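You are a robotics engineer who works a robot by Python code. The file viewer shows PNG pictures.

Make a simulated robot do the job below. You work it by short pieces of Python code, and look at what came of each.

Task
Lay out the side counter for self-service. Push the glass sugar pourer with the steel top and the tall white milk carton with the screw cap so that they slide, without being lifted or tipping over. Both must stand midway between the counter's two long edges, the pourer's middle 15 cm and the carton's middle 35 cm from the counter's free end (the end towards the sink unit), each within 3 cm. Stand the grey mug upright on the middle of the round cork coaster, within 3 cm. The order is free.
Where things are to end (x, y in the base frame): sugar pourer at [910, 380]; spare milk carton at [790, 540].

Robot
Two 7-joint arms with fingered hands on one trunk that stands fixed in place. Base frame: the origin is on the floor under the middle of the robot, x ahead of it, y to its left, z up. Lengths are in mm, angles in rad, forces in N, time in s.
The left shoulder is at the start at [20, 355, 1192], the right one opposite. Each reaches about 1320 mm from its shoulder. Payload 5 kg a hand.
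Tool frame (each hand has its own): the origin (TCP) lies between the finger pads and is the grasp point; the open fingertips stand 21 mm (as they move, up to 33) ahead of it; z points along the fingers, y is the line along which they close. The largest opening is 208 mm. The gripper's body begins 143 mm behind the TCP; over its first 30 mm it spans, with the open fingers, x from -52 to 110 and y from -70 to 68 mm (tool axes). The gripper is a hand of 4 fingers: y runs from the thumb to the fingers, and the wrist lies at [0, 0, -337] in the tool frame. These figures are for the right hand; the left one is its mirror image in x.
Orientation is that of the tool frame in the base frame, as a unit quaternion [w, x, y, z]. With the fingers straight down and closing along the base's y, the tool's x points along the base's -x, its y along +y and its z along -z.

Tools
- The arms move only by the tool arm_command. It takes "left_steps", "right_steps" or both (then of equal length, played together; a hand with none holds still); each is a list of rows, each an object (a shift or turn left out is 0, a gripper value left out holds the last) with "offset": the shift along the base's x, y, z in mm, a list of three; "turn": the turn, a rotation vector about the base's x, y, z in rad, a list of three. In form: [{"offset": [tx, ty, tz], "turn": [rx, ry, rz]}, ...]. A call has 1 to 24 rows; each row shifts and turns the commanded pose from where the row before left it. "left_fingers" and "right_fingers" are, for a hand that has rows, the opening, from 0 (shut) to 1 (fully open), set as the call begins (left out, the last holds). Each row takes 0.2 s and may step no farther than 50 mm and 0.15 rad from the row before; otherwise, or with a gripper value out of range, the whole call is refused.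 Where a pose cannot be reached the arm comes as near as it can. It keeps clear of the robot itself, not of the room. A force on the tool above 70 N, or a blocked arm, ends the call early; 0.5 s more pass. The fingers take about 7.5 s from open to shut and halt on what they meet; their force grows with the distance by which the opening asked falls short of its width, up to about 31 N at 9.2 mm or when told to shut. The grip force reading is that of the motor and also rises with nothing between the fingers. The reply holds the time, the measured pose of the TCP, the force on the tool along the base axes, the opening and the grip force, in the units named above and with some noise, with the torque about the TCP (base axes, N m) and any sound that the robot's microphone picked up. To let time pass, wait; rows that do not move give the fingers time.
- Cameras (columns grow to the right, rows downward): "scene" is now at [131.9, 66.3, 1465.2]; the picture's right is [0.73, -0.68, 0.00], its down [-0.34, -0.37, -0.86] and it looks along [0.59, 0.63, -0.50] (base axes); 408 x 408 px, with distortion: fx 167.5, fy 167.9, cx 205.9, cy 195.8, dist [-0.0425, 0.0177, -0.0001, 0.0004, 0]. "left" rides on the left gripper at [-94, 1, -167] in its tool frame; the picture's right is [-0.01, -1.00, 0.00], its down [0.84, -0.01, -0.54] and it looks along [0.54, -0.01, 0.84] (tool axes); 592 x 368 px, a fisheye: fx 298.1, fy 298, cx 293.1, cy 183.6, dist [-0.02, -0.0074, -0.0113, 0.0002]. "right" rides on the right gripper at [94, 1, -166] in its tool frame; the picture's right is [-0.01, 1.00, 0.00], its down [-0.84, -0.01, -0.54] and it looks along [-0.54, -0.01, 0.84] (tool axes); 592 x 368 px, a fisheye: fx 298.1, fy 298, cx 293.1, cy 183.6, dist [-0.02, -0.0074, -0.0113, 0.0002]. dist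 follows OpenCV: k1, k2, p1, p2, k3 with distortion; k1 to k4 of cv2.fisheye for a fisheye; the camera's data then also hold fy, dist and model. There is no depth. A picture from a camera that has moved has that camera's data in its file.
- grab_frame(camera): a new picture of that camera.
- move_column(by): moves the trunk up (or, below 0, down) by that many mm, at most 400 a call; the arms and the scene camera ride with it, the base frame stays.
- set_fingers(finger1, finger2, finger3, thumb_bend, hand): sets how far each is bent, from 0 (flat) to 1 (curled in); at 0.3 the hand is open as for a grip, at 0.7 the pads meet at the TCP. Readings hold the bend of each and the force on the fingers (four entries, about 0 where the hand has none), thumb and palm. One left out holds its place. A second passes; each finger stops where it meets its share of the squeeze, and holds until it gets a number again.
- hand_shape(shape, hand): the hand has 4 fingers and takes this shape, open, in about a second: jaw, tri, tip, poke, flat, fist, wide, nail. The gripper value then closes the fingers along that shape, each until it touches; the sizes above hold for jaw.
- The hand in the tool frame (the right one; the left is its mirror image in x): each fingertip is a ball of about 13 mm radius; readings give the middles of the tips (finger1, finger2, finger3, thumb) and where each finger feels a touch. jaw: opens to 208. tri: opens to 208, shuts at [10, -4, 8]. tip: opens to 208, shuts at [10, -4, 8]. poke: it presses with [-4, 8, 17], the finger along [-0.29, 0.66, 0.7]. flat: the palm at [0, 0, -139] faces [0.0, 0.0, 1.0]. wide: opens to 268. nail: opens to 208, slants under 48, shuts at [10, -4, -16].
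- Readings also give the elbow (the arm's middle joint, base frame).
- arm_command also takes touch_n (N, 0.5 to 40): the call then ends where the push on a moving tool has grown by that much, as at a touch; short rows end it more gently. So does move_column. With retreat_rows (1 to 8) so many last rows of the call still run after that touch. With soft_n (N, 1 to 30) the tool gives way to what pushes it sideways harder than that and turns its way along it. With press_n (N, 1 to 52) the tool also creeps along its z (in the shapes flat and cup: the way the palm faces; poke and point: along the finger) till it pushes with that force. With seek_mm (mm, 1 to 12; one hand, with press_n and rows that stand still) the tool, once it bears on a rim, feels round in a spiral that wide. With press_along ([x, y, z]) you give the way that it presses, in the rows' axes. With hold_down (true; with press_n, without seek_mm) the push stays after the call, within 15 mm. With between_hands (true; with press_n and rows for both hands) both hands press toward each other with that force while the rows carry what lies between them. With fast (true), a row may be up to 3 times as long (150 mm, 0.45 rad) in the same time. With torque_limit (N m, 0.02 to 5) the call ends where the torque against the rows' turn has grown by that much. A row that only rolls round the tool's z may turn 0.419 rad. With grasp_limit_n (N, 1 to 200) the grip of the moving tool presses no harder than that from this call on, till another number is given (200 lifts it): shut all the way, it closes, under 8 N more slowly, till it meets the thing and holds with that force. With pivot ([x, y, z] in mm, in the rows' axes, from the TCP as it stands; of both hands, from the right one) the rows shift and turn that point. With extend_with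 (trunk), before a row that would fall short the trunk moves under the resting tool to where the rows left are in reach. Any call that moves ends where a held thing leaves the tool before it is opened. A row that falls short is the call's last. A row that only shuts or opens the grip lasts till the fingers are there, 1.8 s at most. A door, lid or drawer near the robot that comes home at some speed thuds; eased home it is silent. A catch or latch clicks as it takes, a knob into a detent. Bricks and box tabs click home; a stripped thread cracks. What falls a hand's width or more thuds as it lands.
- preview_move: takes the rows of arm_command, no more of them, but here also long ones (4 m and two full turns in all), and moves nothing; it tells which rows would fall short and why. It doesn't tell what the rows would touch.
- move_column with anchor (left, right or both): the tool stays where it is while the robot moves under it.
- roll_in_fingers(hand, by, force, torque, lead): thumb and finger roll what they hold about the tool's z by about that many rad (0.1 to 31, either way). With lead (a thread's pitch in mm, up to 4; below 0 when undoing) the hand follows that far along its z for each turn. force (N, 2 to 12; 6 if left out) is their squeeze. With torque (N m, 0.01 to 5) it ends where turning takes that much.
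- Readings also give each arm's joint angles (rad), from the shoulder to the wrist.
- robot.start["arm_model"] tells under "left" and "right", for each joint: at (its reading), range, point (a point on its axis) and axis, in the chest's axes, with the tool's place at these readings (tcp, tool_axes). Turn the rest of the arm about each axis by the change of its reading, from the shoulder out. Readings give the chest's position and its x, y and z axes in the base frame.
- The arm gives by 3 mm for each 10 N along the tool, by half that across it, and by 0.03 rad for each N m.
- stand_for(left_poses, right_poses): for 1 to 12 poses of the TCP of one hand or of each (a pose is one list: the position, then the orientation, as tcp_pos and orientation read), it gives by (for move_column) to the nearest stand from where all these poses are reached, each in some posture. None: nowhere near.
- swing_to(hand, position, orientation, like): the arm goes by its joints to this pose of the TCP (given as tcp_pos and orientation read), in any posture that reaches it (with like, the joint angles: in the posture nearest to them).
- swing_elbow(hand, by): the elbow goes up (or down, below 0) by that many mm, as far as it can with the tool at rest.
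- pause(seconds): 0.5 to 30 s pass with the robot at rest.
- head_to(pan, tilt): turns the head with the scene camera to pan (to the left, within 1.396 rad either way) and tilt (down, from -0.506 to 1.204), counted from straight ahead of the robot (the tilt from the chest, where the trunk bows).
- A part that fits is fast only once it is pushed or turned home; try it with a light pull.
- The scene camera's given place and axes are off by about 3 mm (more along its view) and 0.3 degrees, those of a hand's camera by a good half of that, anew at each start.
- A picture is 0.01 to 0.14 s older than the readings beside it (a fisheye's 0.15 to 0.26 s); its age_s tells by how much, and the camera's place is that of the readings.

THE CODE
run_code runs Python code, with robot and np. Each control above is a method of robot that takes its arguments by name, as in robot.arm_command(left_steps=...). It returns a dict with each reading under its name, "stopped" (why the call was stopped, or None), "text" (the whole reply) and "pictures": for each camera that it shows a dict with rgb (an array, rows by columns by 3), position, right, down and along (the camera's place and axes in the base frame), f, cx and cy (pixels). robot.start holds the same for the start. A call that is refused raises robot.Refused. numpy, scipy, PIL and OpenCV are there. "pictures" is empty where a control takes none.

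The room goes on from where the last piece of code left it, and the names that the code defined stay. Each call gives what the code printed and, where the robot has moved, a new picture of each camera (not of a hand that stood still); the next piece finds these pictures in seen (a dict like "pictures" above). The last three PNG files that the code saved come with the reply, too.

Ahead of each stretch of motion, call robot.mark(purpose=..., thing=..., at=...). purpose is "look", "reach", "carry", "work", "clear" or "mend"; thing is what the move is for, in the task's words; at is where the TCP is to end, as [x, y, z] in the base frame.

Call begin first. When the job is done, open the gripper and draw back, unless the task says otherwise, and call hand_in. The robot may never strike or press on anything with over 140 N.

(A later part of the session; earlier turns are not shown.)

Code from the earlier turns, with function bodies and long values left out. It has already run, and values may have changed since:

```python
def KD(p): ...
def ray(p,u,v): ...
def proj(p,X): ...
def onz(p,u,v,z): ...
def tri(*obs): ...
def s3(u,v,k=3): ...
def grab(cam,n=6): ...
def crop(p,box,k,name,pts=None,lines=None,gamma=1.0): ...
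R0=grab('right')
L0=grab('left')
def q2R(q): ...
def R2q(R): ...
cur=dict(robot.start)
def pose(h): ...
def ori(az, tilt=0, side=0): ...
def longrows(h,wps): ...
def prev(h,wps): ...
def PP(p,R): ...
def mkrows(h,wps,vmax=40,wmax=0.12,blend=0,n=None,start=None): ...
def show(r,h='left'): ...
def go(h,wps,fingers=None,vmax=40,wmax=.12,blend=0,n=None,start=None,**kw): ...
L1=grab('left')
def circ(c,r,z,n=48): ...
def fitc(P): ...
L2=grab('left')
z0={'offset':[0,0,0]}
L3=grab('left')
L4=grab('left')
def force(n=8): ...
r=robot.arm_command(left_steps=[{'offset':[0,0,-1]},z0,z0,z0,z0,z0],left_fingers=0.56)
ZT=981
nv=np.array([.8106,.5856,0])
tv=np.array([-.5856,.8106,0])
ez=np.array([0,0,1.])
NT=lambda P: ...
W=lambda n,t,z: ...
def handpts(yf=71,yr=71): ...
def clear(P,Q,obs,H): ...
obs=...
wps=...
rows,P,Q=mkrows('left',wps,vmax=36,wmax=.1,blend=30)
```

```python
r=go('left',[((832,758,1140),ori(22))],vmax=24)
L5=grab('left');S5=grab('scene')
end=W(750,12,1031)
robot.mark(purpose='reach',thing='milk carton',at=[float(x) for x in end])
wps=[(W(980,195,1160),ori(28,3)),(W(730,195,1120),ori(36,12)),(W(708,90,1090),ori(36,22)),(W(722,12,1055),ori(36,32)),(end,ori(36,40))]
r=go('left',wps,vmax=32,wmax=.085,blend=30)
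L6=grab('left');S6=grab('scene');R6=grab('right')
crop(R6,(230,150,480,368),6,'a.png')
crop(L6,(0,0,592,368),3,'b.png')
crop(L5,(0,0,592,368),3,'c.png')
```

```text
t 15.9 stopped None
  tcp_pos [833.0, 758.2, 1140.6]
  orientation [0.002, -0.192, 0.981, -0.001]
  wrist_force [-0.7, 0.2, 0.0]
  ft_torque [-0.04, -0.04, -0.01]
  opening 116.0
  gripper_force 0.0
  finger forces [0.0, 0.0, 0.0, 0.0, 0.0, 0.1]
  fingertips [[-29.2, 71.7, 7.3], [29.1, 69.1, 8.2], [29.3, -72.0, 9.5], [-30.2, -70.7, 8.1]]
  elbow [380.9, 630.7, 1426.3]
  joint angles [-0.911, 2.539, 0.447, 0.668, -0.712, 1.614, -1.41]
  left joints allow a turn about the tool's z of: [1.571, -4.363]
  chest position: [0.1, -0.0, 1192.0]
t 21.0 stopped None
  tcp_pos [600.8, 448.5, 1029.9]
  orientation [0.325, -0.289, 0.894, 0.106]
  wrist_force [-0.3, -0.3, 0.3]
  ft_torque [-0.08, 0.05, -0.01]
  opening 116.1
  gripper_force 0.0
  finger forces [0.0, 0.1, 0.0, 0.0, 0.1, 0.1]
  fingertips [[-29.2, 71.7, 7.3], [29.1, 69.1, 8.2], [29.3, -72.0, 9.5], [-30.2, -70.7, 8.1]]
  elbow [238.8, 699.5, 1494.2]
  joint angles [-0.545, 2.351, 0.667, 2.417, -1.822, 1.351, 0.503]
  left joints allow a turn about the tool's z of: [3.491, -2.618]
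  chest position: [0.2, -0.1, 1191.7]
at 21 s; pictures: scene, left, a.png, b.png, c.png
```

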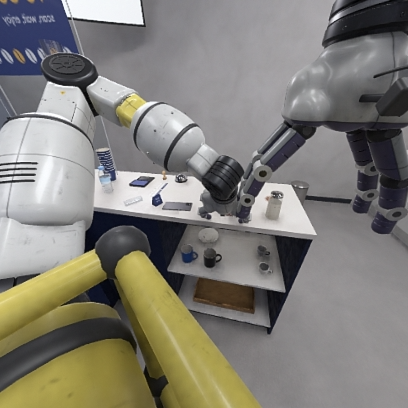

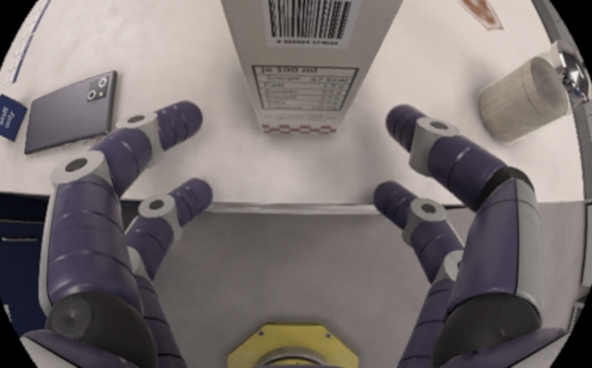

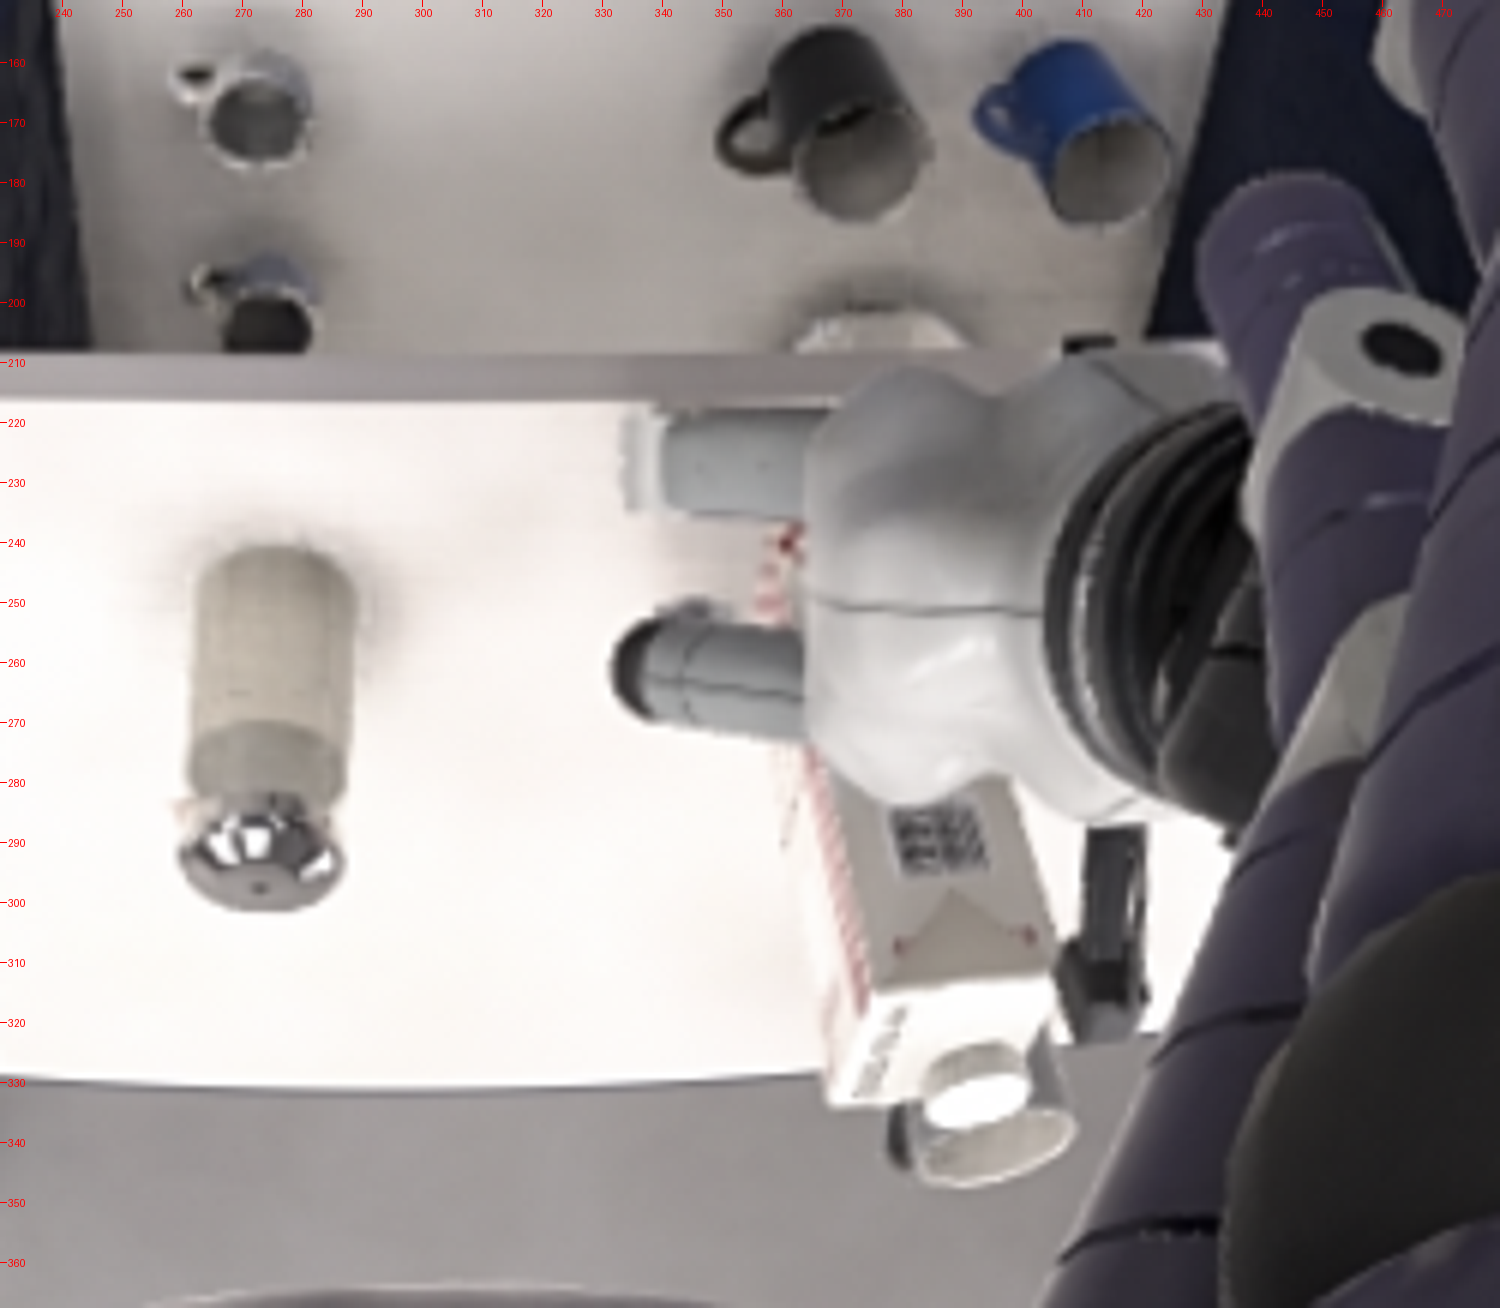

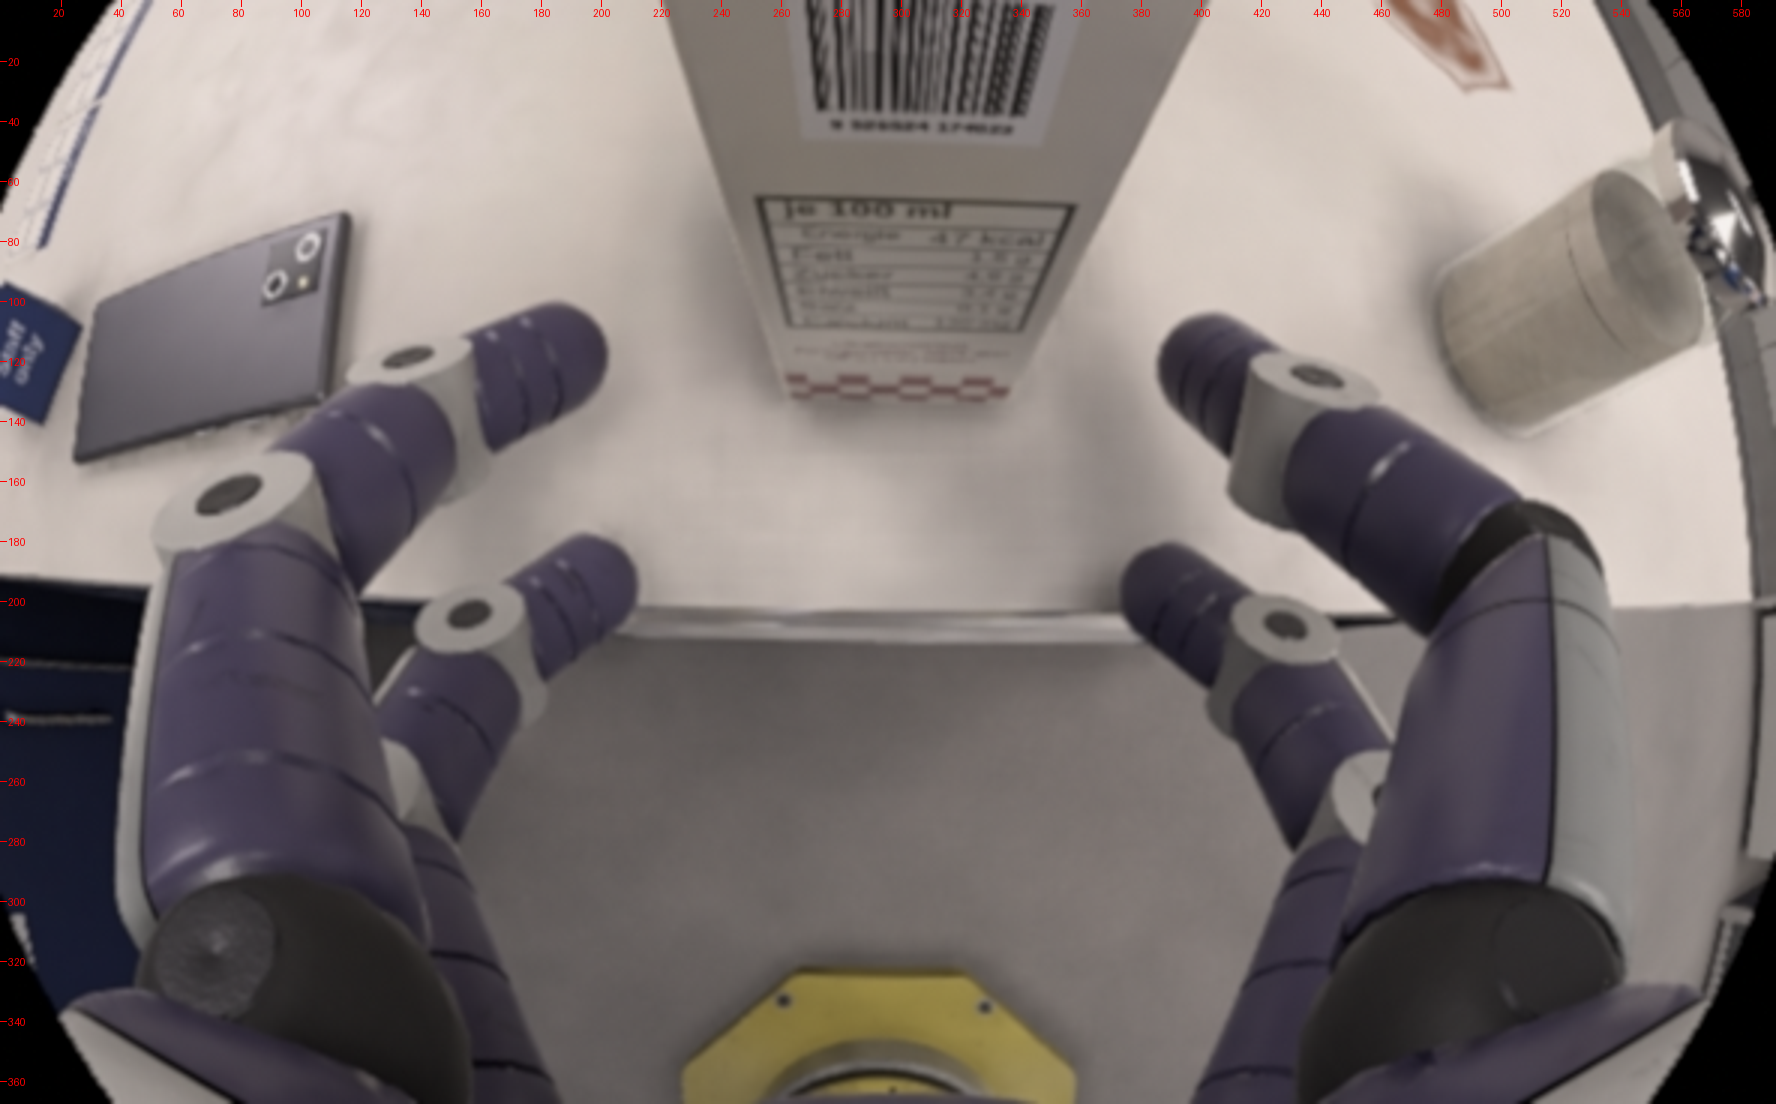

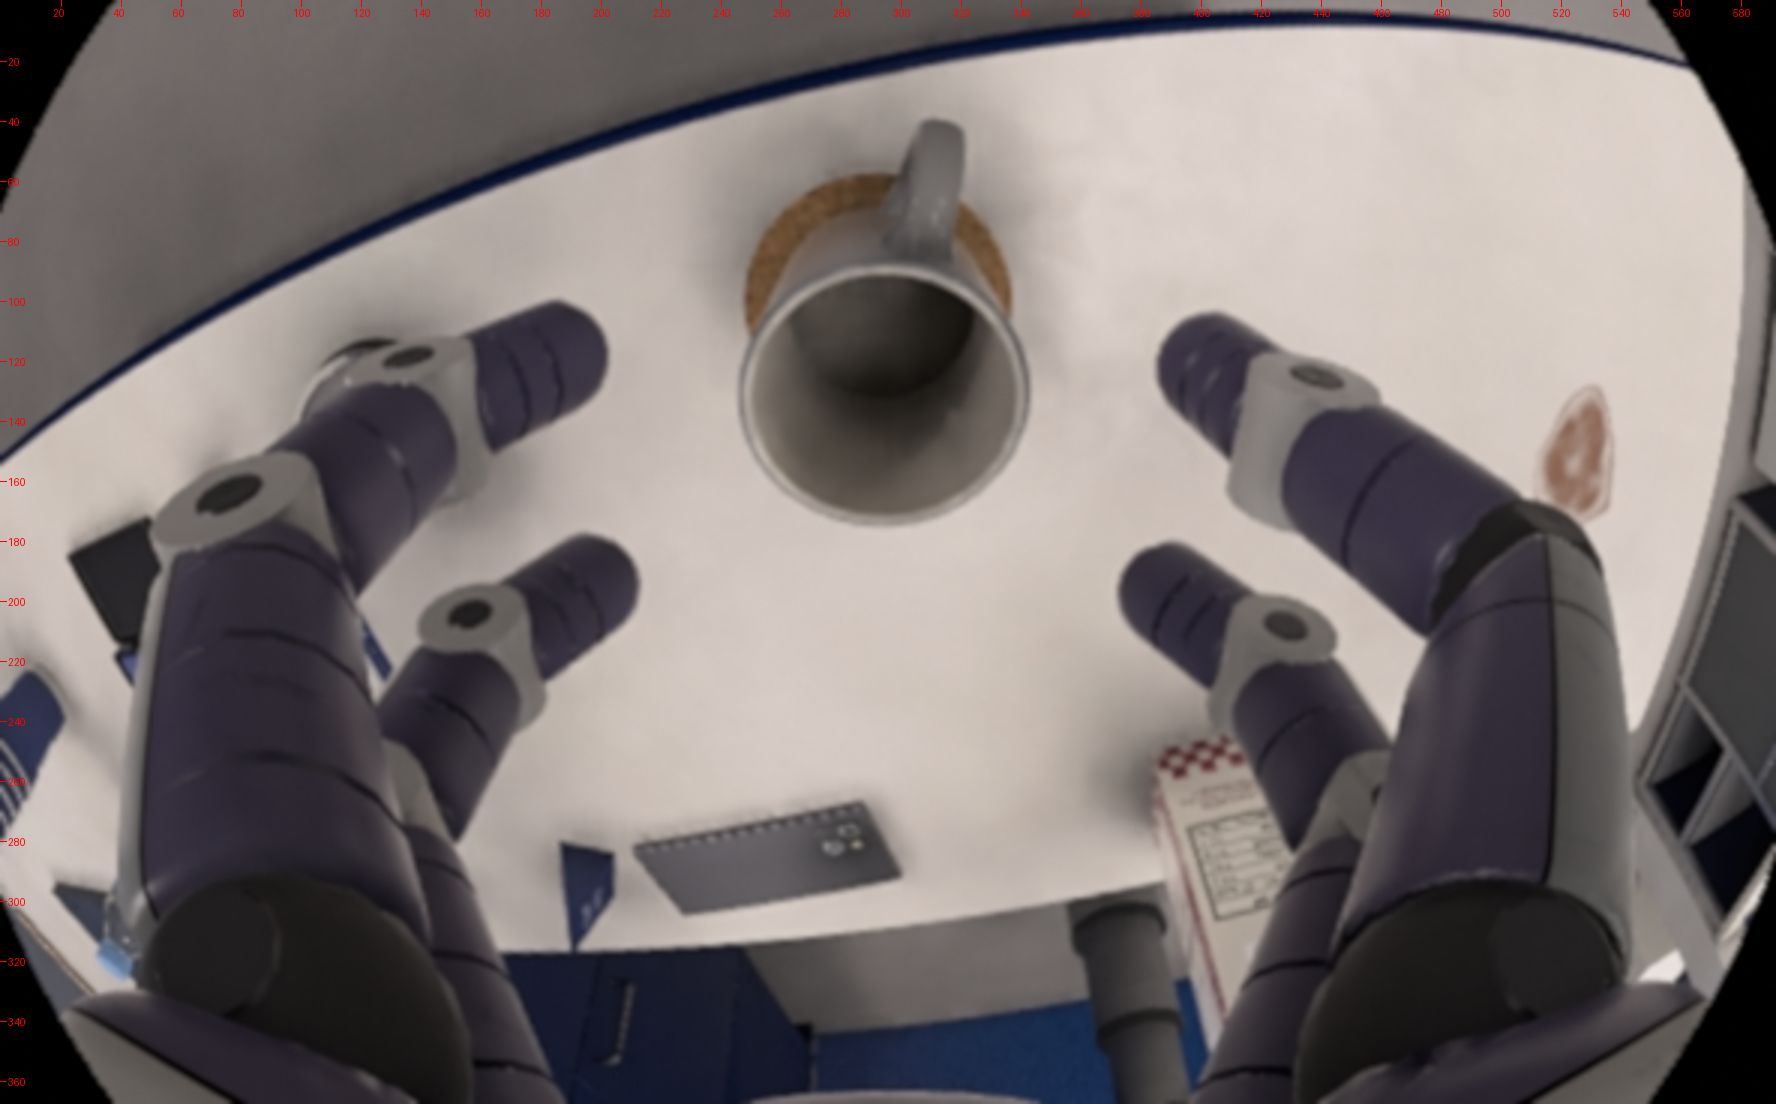

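```python
print('cam',NT(L6['position']),L6['position'],proj(R6,L6['position']))
for nm,p,uv in [('c2',L6,s3(792,399)),('c1',L6,s3(1003,403)),('edge',L6,s3(900,610)),('edge',L6,s3(20,576)),('corner',L6,s3(1752,602)),('end',L6,s3(1594,0)),('end5',L5,s3(1744,250)),('corner5',L5,s3(1635,735)),('far5',L5,s3(1350,27)),('far5',L5,s3(600,152)),('pourer L',L6,s3(1437,310)),('pourer near',L6,s3(1515,435))]:
    P=onz(p,*uv,ZT); print(nm,P,NT(P))
for a in [tri((L6,s3(792,399)[0],s3(792,399)[1]),(L0,*s3(1446,135)),(R0,384.5,236.3)),tri((L6,*s3(1003,403)),(R0,357.5,237)),tri((L6,*s3(1752,602)),(R0,194.3,215.7)),tri((L6,*s3(46,247)),(L1,*s3(689,441)),(L2,*s3(665,647))),tri((L6,*s3(74,462)),(L1,*s3(883,651)),(L2,*s3(979,838)),(L0,*s3(930,76)),(L5,*s3(684,915)))]: print(a,NT(a[0]))
def ont(p,u,v,t):
    o,d=ray(p,u,v); X=o+d*(t-o@tv)/(d@tv); return NT(X),X[2]
for uv in [(413,288),(413,310),(413,323)]: print(uv,ont(R6,*uv,12))
c=W(826,-202,0)
crop(L6,(440,0,592,170),6,'a.png',lines=[circ(c,32,981),circ(c,32,1070),circ(c,27,1105)])
crop(R6,(240,220,320,320),9,'b.png',lines=[circ(c,32,981),circ(c,32,1070),circ(c,27,1105)],gamma=2)
```

```text
cam [715.4  12.4] [ 572.6  429.  1217.7] [[408.5 305.5]]
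c2 [618.1 490.9 981. ] [788.5  36. ]
c1 [652.3 443.4 981. ] [788.4 -22.5]
edge [589.1 432.4 981. ] [730.7   5.6]
edge [371.6 733.1 981. ] [730.5 376.6]
corner [811.4 122.4 981. ] [ 729.4 -375.9]
end [1083.9  312.2  981. ] [1061.4 -381.7]
end5 [1103.4  343.2  981. ] [1095.4 -367.9]
corner5 [798.  122.7 981. ] [ 718.7 -367.9]
far5 [1014.7  642.2  981. ] [1198.6  -73.7]
far5 [847.6 876.5 981. ] [1200.4  214.1]
pourer L [777.6 343.8 981. ] [ 831.6 -176.7]
pourer near [760.5 295.7 981. ] [ 789.7 -205.6]
(array([615.9, 492.4, 983.5]), [2.8, 1.0, 3.1]) [787.6  38.5]
(array([650.7, 443.6, 982.7]), [1.0, 1.0]) [787.2 -21.5]
(array([807. , 126.5, 983.2]), [1.5, 1.5]) [ 728.2 -370. ]
(array([476.4, 862.8, 979.8]), [1.1, 1.3, 0.5]) [891.4 420.4]
(array([435.4, 723.7, 986. ]), [1.3, 1.8, 0.7, 0.9, 3.0]) [776.7 331.7]
(413, 288) (array([682.1,  12. ]), np.float64(1209.109839453413))
(413, 310) (array([703.9,  12. ]), np.float64(1234.0417771463449))
(413, 323) (array([716.3,  12. ]), np.float64(1249.584139716065))
at 21 s; pictures: a.png, b.png
```

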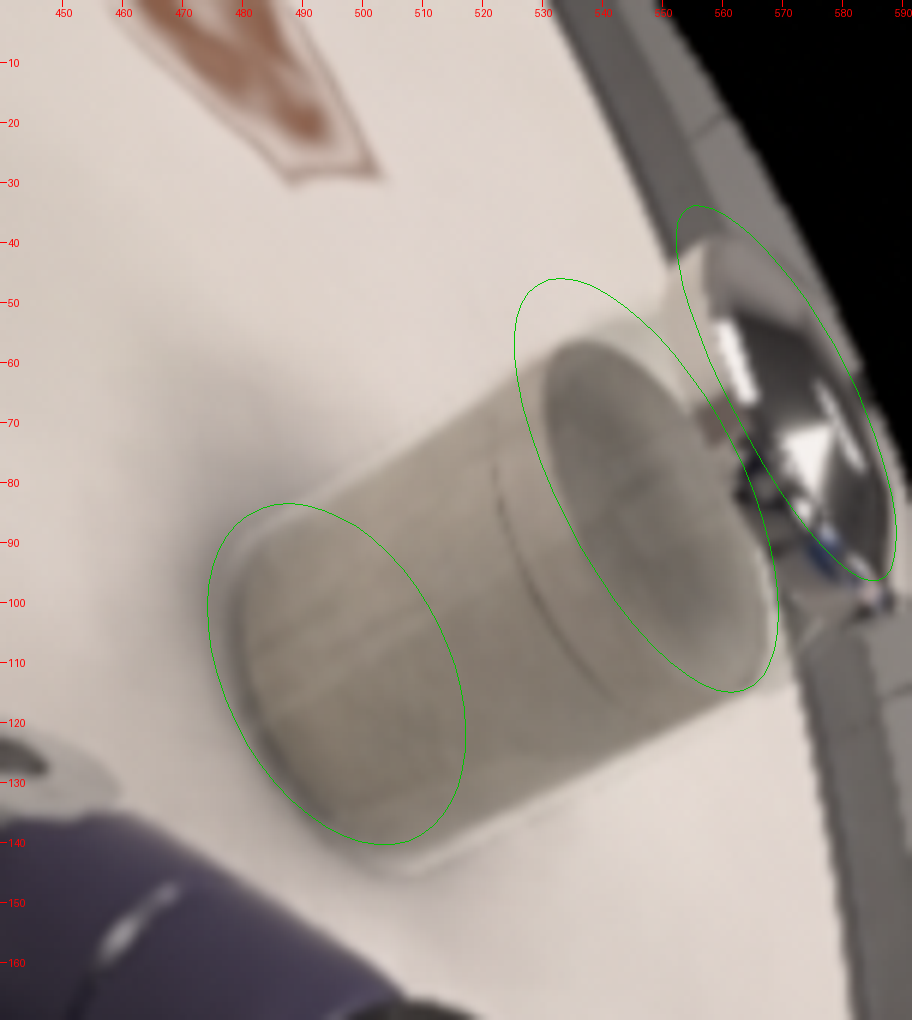

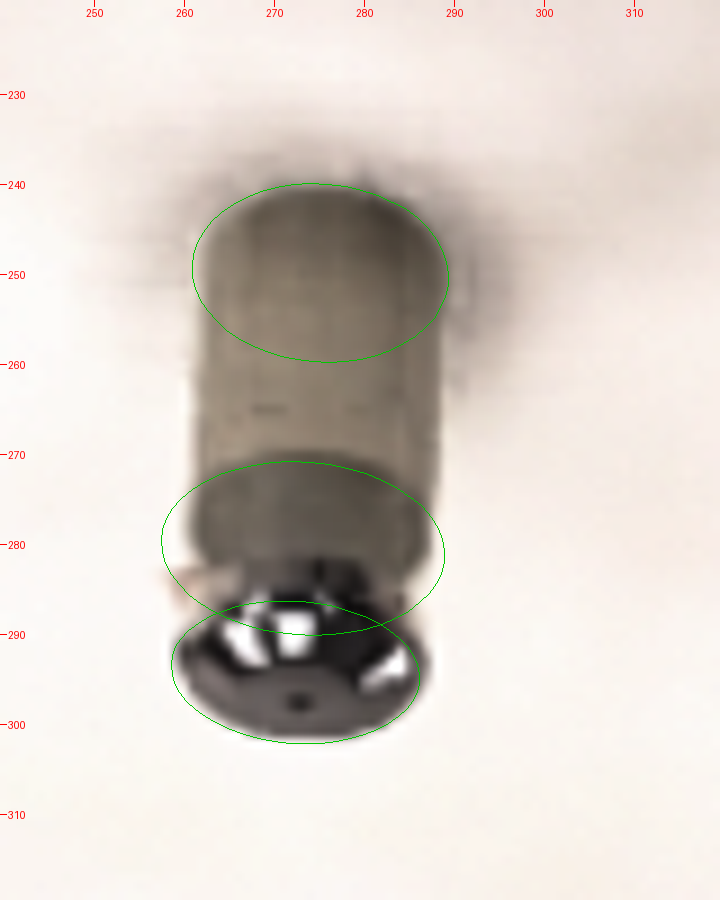

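```python
r=robot.set_fingers(finger2=0.68,finger3=0.68,hand='left'); cur.update(r); show(r); print(r['left_bend'])
def tips():
    p,R=pose('left'); X=R.apply(np.array(cur['left_fingertips']))+p
    return np.stack([X@nv,X@tv,X[:,2]],1)
print(tips())
```

```text
t 22.3 stopped None
  tcp_pos [600.7, 448.4, 1030.0]
  orientation [0.325, -0.289, 0.894, 0.107]
  wrist_force [0.4, 0.3, -0.2]
  ft_torque [0.02, 0.03, -0.05]
  opening 127.2
  gripper_force 0.1
  finger forces [0.0, 0.0, 0.0, 0.0, 0.0, 0.0]
  fingertips [[-29.2, 71.7, 7.3], [29.4, 50.6, 10.6], [29.0, -49.6, 10.3], [-30.2, -70.7, 8.1]]
  elbow [238.8, 699.5, 1494.2]
  joint angles [-0.545, 2.351, 0.667, 2.417, -1.822, 1.351, 0.501]
  chest position: [0.0, -0.1, 1191.7]
[0.48, 0.55, 0.55, 0.48]
[[ 776.5   83.4 1043.4]
 [ 733.8   62.4 1003.2]
 [ 734.   -37.8 1003.3]
 [ 777.9  -59.  1043. ]]
at 22 s; pictures: scene, left
```

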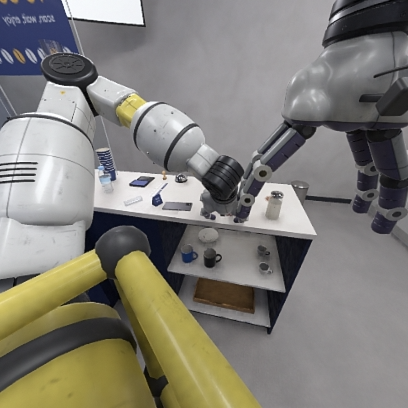

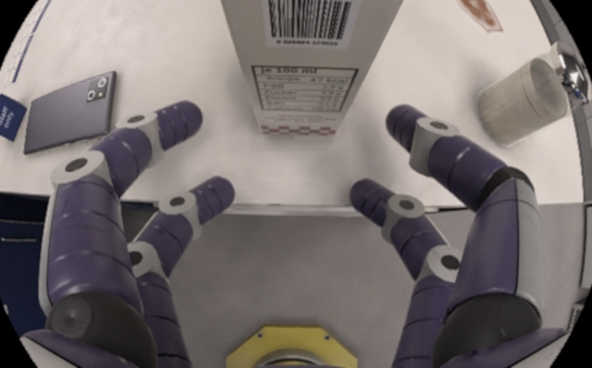

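```python
end=W(781,11,1031)
robot.mark(purpose='reach',thing='milk carton',at=[float(x) for x in end])
r=go('left',[(end,ori(36,40))],n=6); print(r['left_bend']); print(tips())
```

```text
t 24.0 stopped None
  tcp_pos [625.2, 465.9, 1031.7]
  orientation [0.325, -0.289, 0.894, 0.107]
  wrist_force [-0.2, -0.2, -0.6]
  ft_torque [0.0, -0.03, 0.01]
  opening 127.2
  gripper_force 0.0
  finger forces [0.1, 0.0, 0.0, 0.0, 0.0, 0.0]
  fingertips [[-29.2, 71.7, 7.3], [28.9, 19.7, 8.6], [29.2, -18.8, 8.4], [-30.2, -70.7, 8.1]]
  elbow [236.7, 709.8, 1489.3]
  joint angles [-0.548, 2.33, 0.639, 2.36, -1.84, 1.326, 0.436]
  left joints allow a turn about the tool's z of: [3.491, -2.618]
  chest position: [0.0, -0.0, 1191.7]
[0.48, 0.68, 0.68, 0.48]
[[ 806.6   83.2 1045.1]
 [ 763.    31.3 1006.6]
 [ 762.7   -7.2 1006.4]
 [ 808.   -59.2 1044.7]]
at 24 s; pictures: scene, left
```

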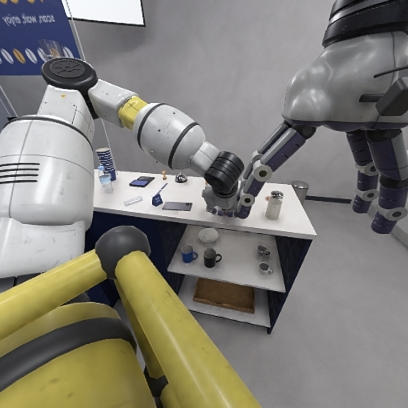

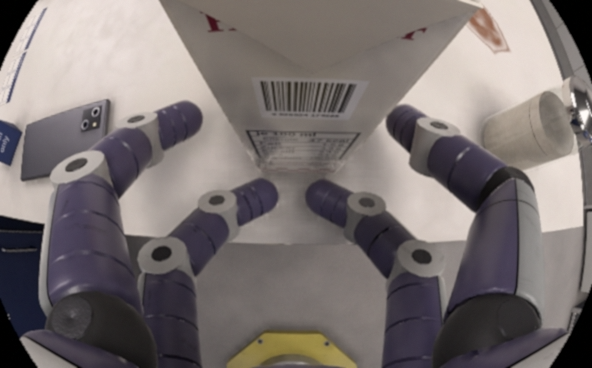

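```python
endC=W(933,-21,1030)
robot.mark(purpose='work',thing='milk carton',at=[float(x) for x in endC])
r=go('left',[(W(804,6.4,1030),ori(36,40))],vmax=5,touch_n=25); print(tips())
L7=grab('left');R7=grab('right')
crop(R7,(320,200,450,368),7,'a.png')
```

```text
t 25.9 stopped None
  tcp_pos [647.7, 476.8, 1029.7]
  orientation [0.324, -0.291, 0.894, 0.104]
  wrist_force [-1.8, -0.9, -0.1]
  ft_torque [0.02, 0.09, 0.02]
  opening 127.2
  gripper_force 0.9
  finger forces [0.1, 1.8, 0.4, 0.0, 0.0, 0.1]
  fingertips [[-29.2, 71.7, 7.3], [29.6, 17.7, 8.0], [29.0, -17.4, 8.8], [-30.2, -70.7, 8.1]]
  elbow [240.3, 711.6, 1482.6]
  joint angles [-0.564, 2.325, 0.628, 2.313, -1.852, 1.3, 0.401]
  left joints allow a turn about the tool's z of: [3.491, -2.618]
  chest position: [-0.1, -0.1, 1191.7]
[[ 831.1   79.  1042.6]
 [ 786.6   24.8 1004.6]
 [ 787.6  -10.3 1004.4]
 [ 832.8  -63.4 1043. ]]
at 26 s; pictures: scene, left, a.png
```

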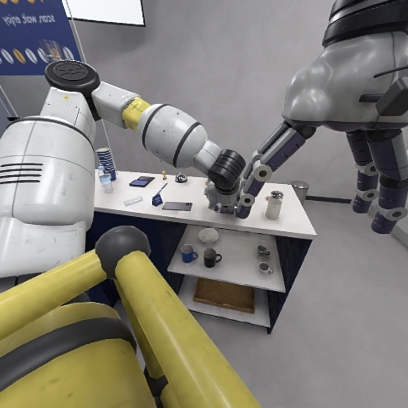

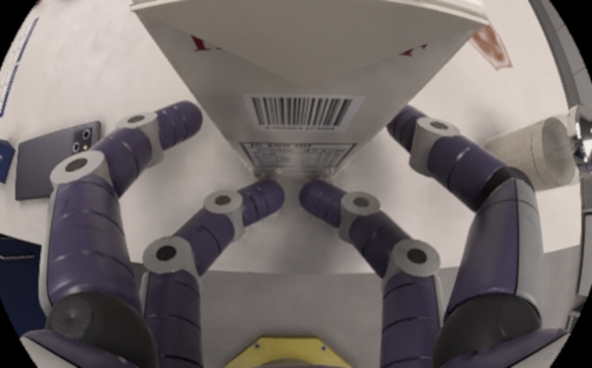

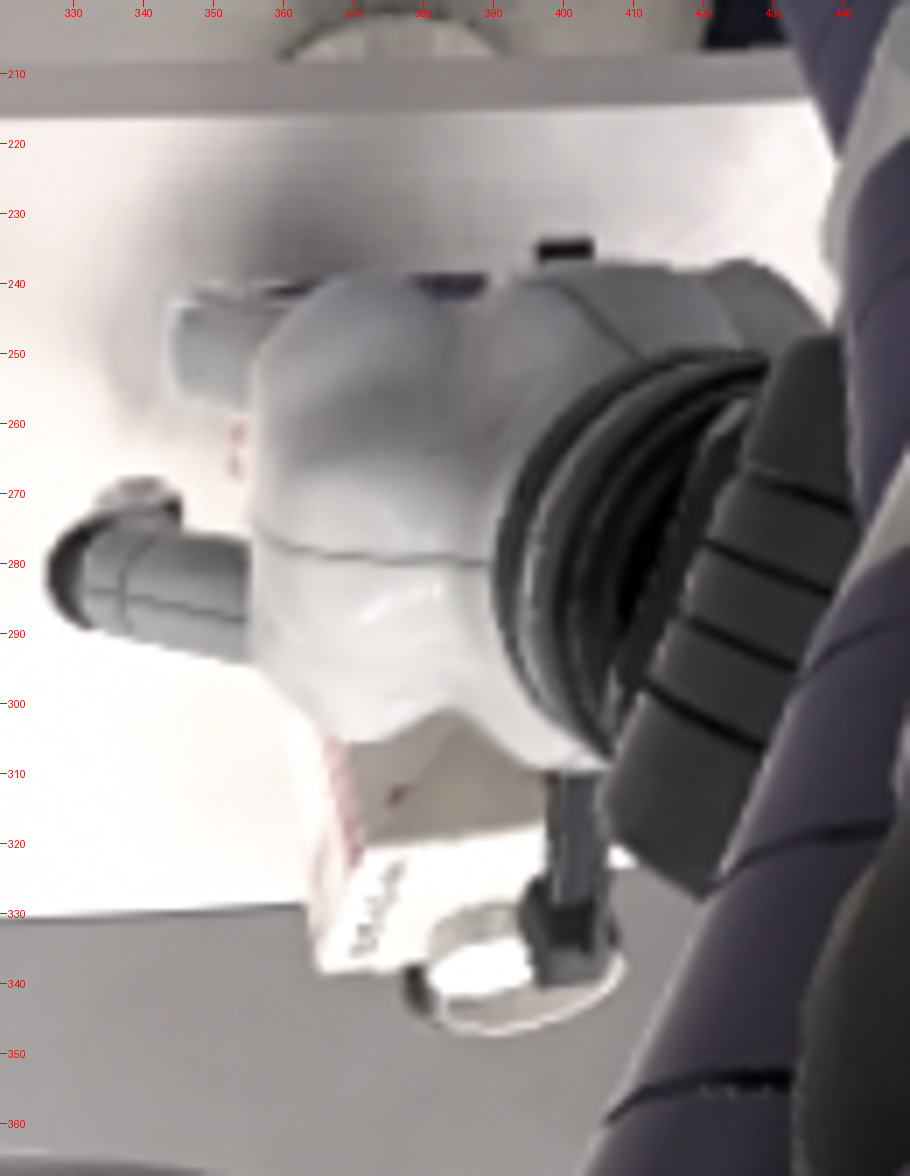

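```python
r=go('left',[(endC,ori(36,40))],vmax=6,touch_n=15); print(tips())
L8=grab('left');R8=grab('right');S8=grab('scene')
crop(R8,(300,230,450,368),7,'a.png')
crop(L8,(0,0,592,368),3,'b.png')
```

```text
t 26.5 stopped stopped in row 2 (left hand): the held thing left the tool; the commanded pose is now the measured one
  tcp_pos [652.9, 478.0, 1030.8]
  orientation [0.323, -0.292, 0.894, 0.104]
  wrist_force [-0.3, -0.6, -0.6]
  ft_torque [0.0, 0.03, 0.01]
  opening 127.2
  gripper_force 0.8
  finger forces [0.0, 0.3, 1.2, 0.0, 0.0, 0.1]
  fingertips [[-29.2, 71.7, 7.3], [29.1, 18.5, 10.2], [29.1, -19.2, 8.1], [-30.2, -70.7, 8.1]]
  elbow [241.4, 713.1, 1484.5]
  joint angles [-0.565, 2.327, 0.627, 2.304, -1.852, 1.297, 0.396]
  left joints allow a turn about the tool's z of: [3.316, -2.618]
  chest position: [0.0, -0.1, 1191.7]
  stopped in row 2 (left hand): the held thing left the tool; the commanded pose is now the measured one
[[ 835.9   77.  1043.6]
 [ 793.2   23.5 1004.3]
 [ 792.   -14.2 1006. ]
 [ 837.9  -65.4 1044. ]]
at 26 s; pictures: scene, left, a.png, b.png
```

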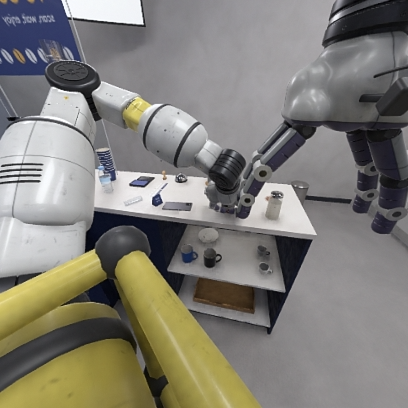

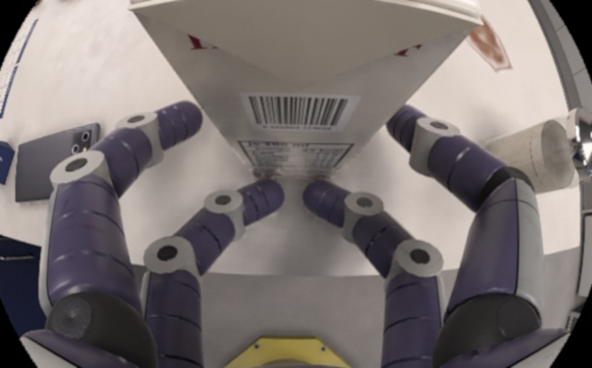

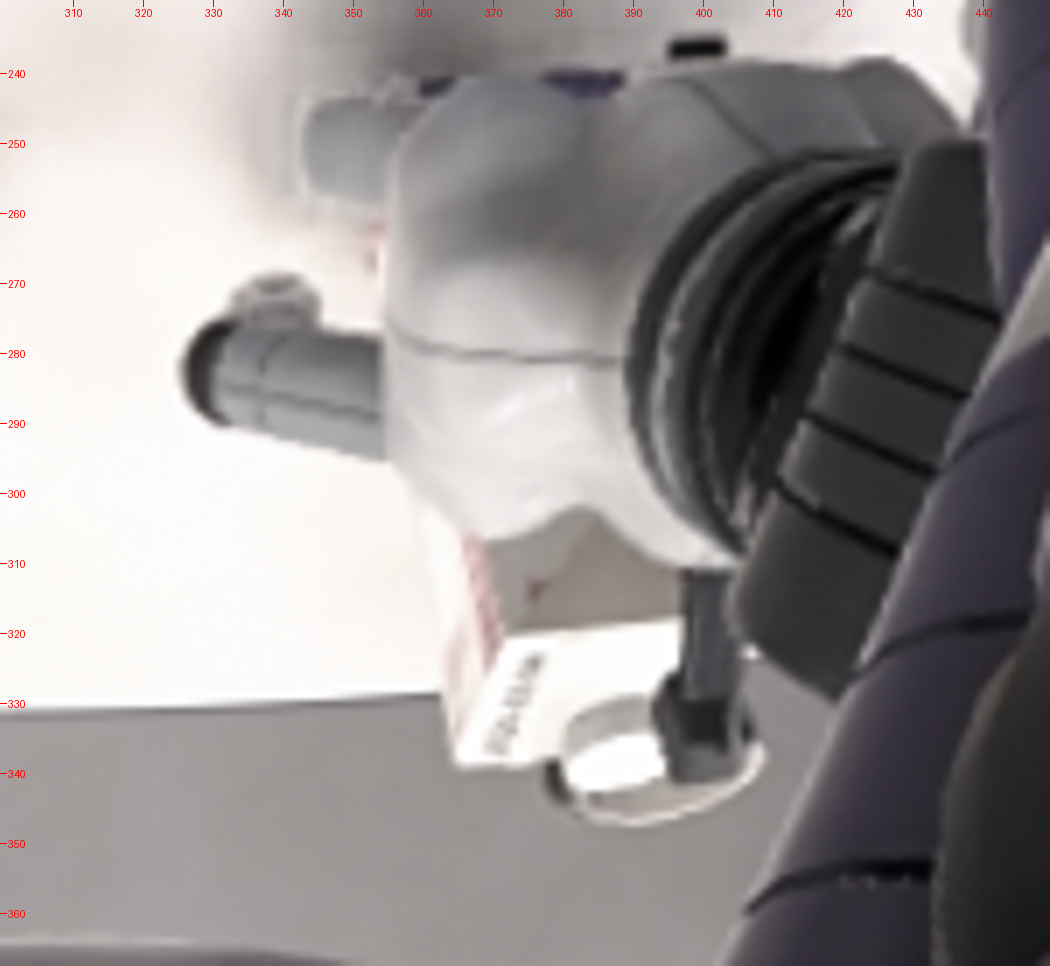

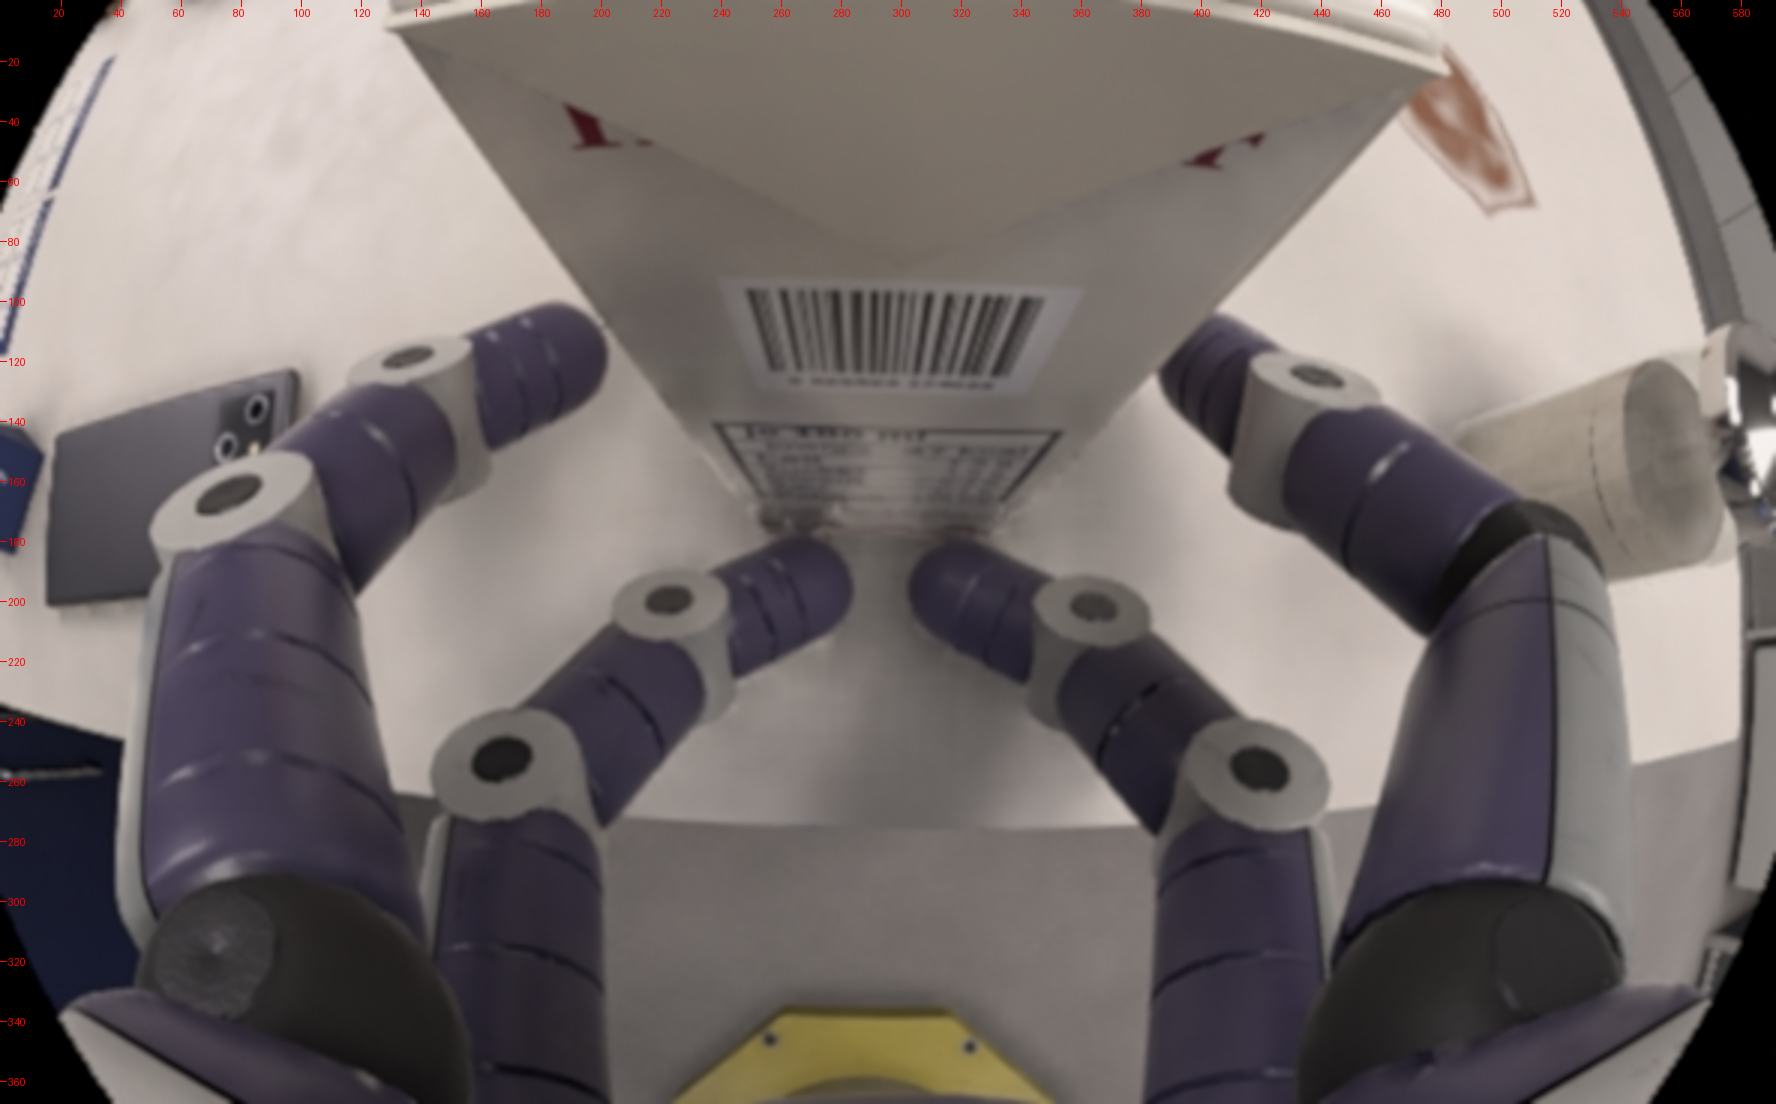

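```python
r=go('left',[(endC,ori(36,40))],vmax=6,touch_n=15); print(tips())
L8=grab('left');R8=grab('right');S8=grab('scene')
crop(R8,(300,230,450,368),7,'a.png')
```

```text
t 27.0 stopped stopped in row 1 (left hand): the held thing left the tool; the commanded pose is now the measured one
  tcp_pos [653.8, 478.3, 1030.1]
  orientation [0.323, -0.292, 0.894, 0.103]
  wrist_force [-1.1, -2.1, 0.1]
  ft_torque [-0.11, 0.16, -0.05]
  opening 127.2
  gripper_force 1.4
  finger forces [0.0, 0.1, 2.6, 0.0, 0.0, 0.1]
  fingertips [[-29.2, 71.7, 7.3], [29.4, 17.9, 7.7], [29.6, -15.4, 8.2], [-30.2, -70.7, 8.1]]
  elbow [241.4, 711.1, 1483.0]
  joint angles [-0.565, 2.327, 0.627, 2.299, -1.848, 1.295, 0.391]
  left joints allow a turn about the tool's z of: [3.316, -2.618]
  chest position: [-0.1, -0.2, 1191.7]
  stopped in row 1 (left hand): the held thing left the tool; the commanded pose is now the measured one
[[ 836.9   76.7 1042.8]
 [ 792.3   22.6 1005.3]
 [ 792.6  -10.7 1005. ]
 [ 838.8  -65.7 1043.4]]
at 27 s; pictures: scene, a.png
```

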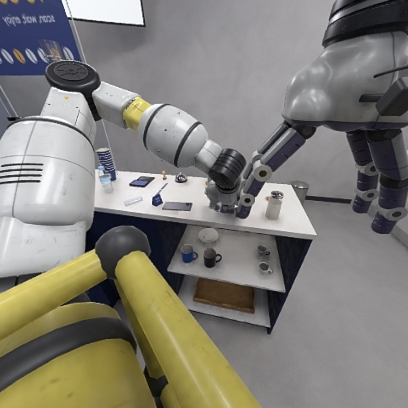

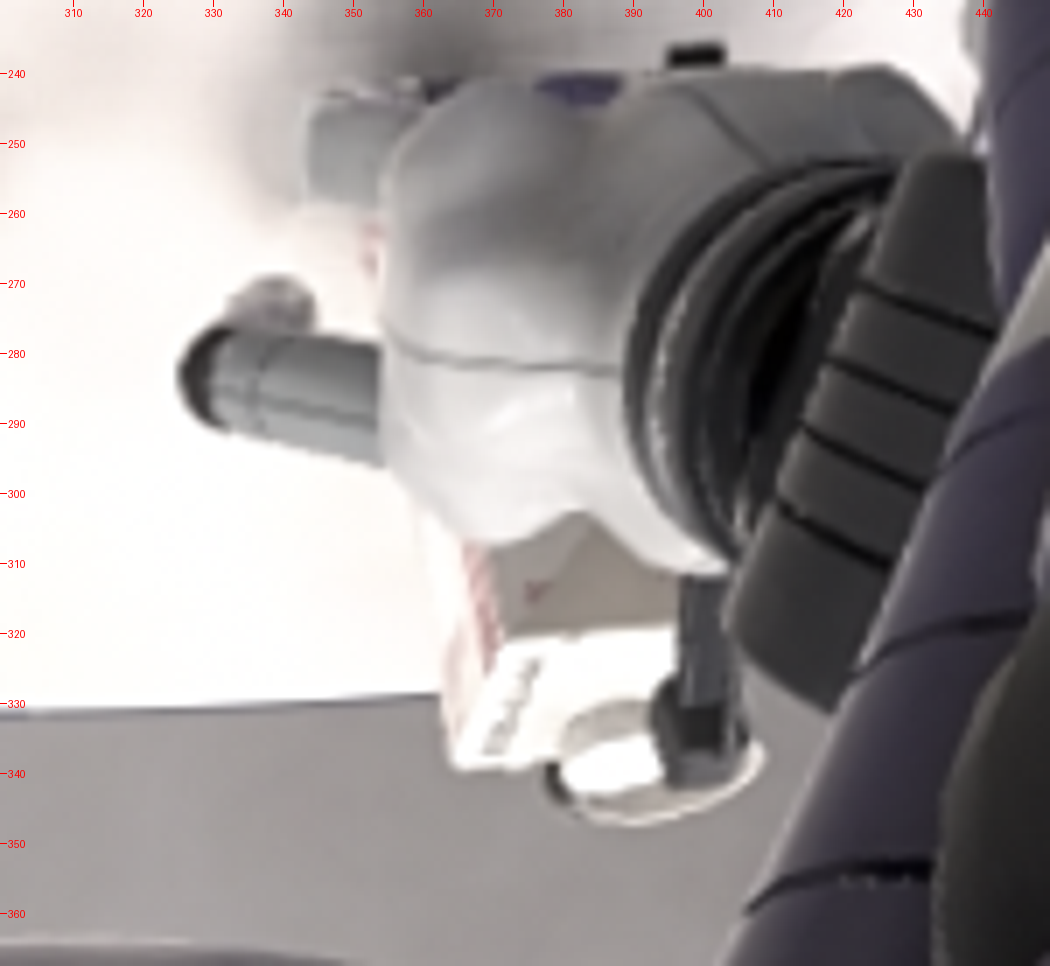

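```python
r=go('left',[(endC,ori(36,40))],vmax=6,touch_n=15); print(tips())
L8=grab('left');R8=grab('right');S8=grab('scene')
crop(R8,(300,230,450,368),7,'a.png')
```

```text
t 32.6 stopped None
  tcp_pos [767.2, 529.8, 1029.9]
  orientation [0.324, -0.292, 0.894, 0.106]
  wrist_force [-2.8, -1.2, 0.4]
  ft_torque [-0.03, 0.07, 0.03]
  opening 127.2
  gripper_force 1.6
  finger forces [0.0, 2.9, 0.0, 0.0, 0.0, 0.1]
  fingertips [[-29.2, 71.7, 7.3], [28.8, 18.8, 8.9], [28.9, -17.8, 8.9], [-30.2, -70.7, 8.1]]
  elbow [273.3, 703.5, 1465.9]
  joint angles [-0.665, 2.353, 0.611, 2.025, -1.854, 1.183, 0.204]
  left joints allow a turn about the tool's z of: [3.142, -2.967]
  chest position: [-0.2, -0.2, 1192.3]
[[ 958.8   52.  1043. ]
 [ 915.6   -1.1 1004.6]
 [ 915.8  -37.7 1004.5]
 [ 960.9  -90.4 1043. ]]
at 33 s; pictures: scene, left, a.png
```

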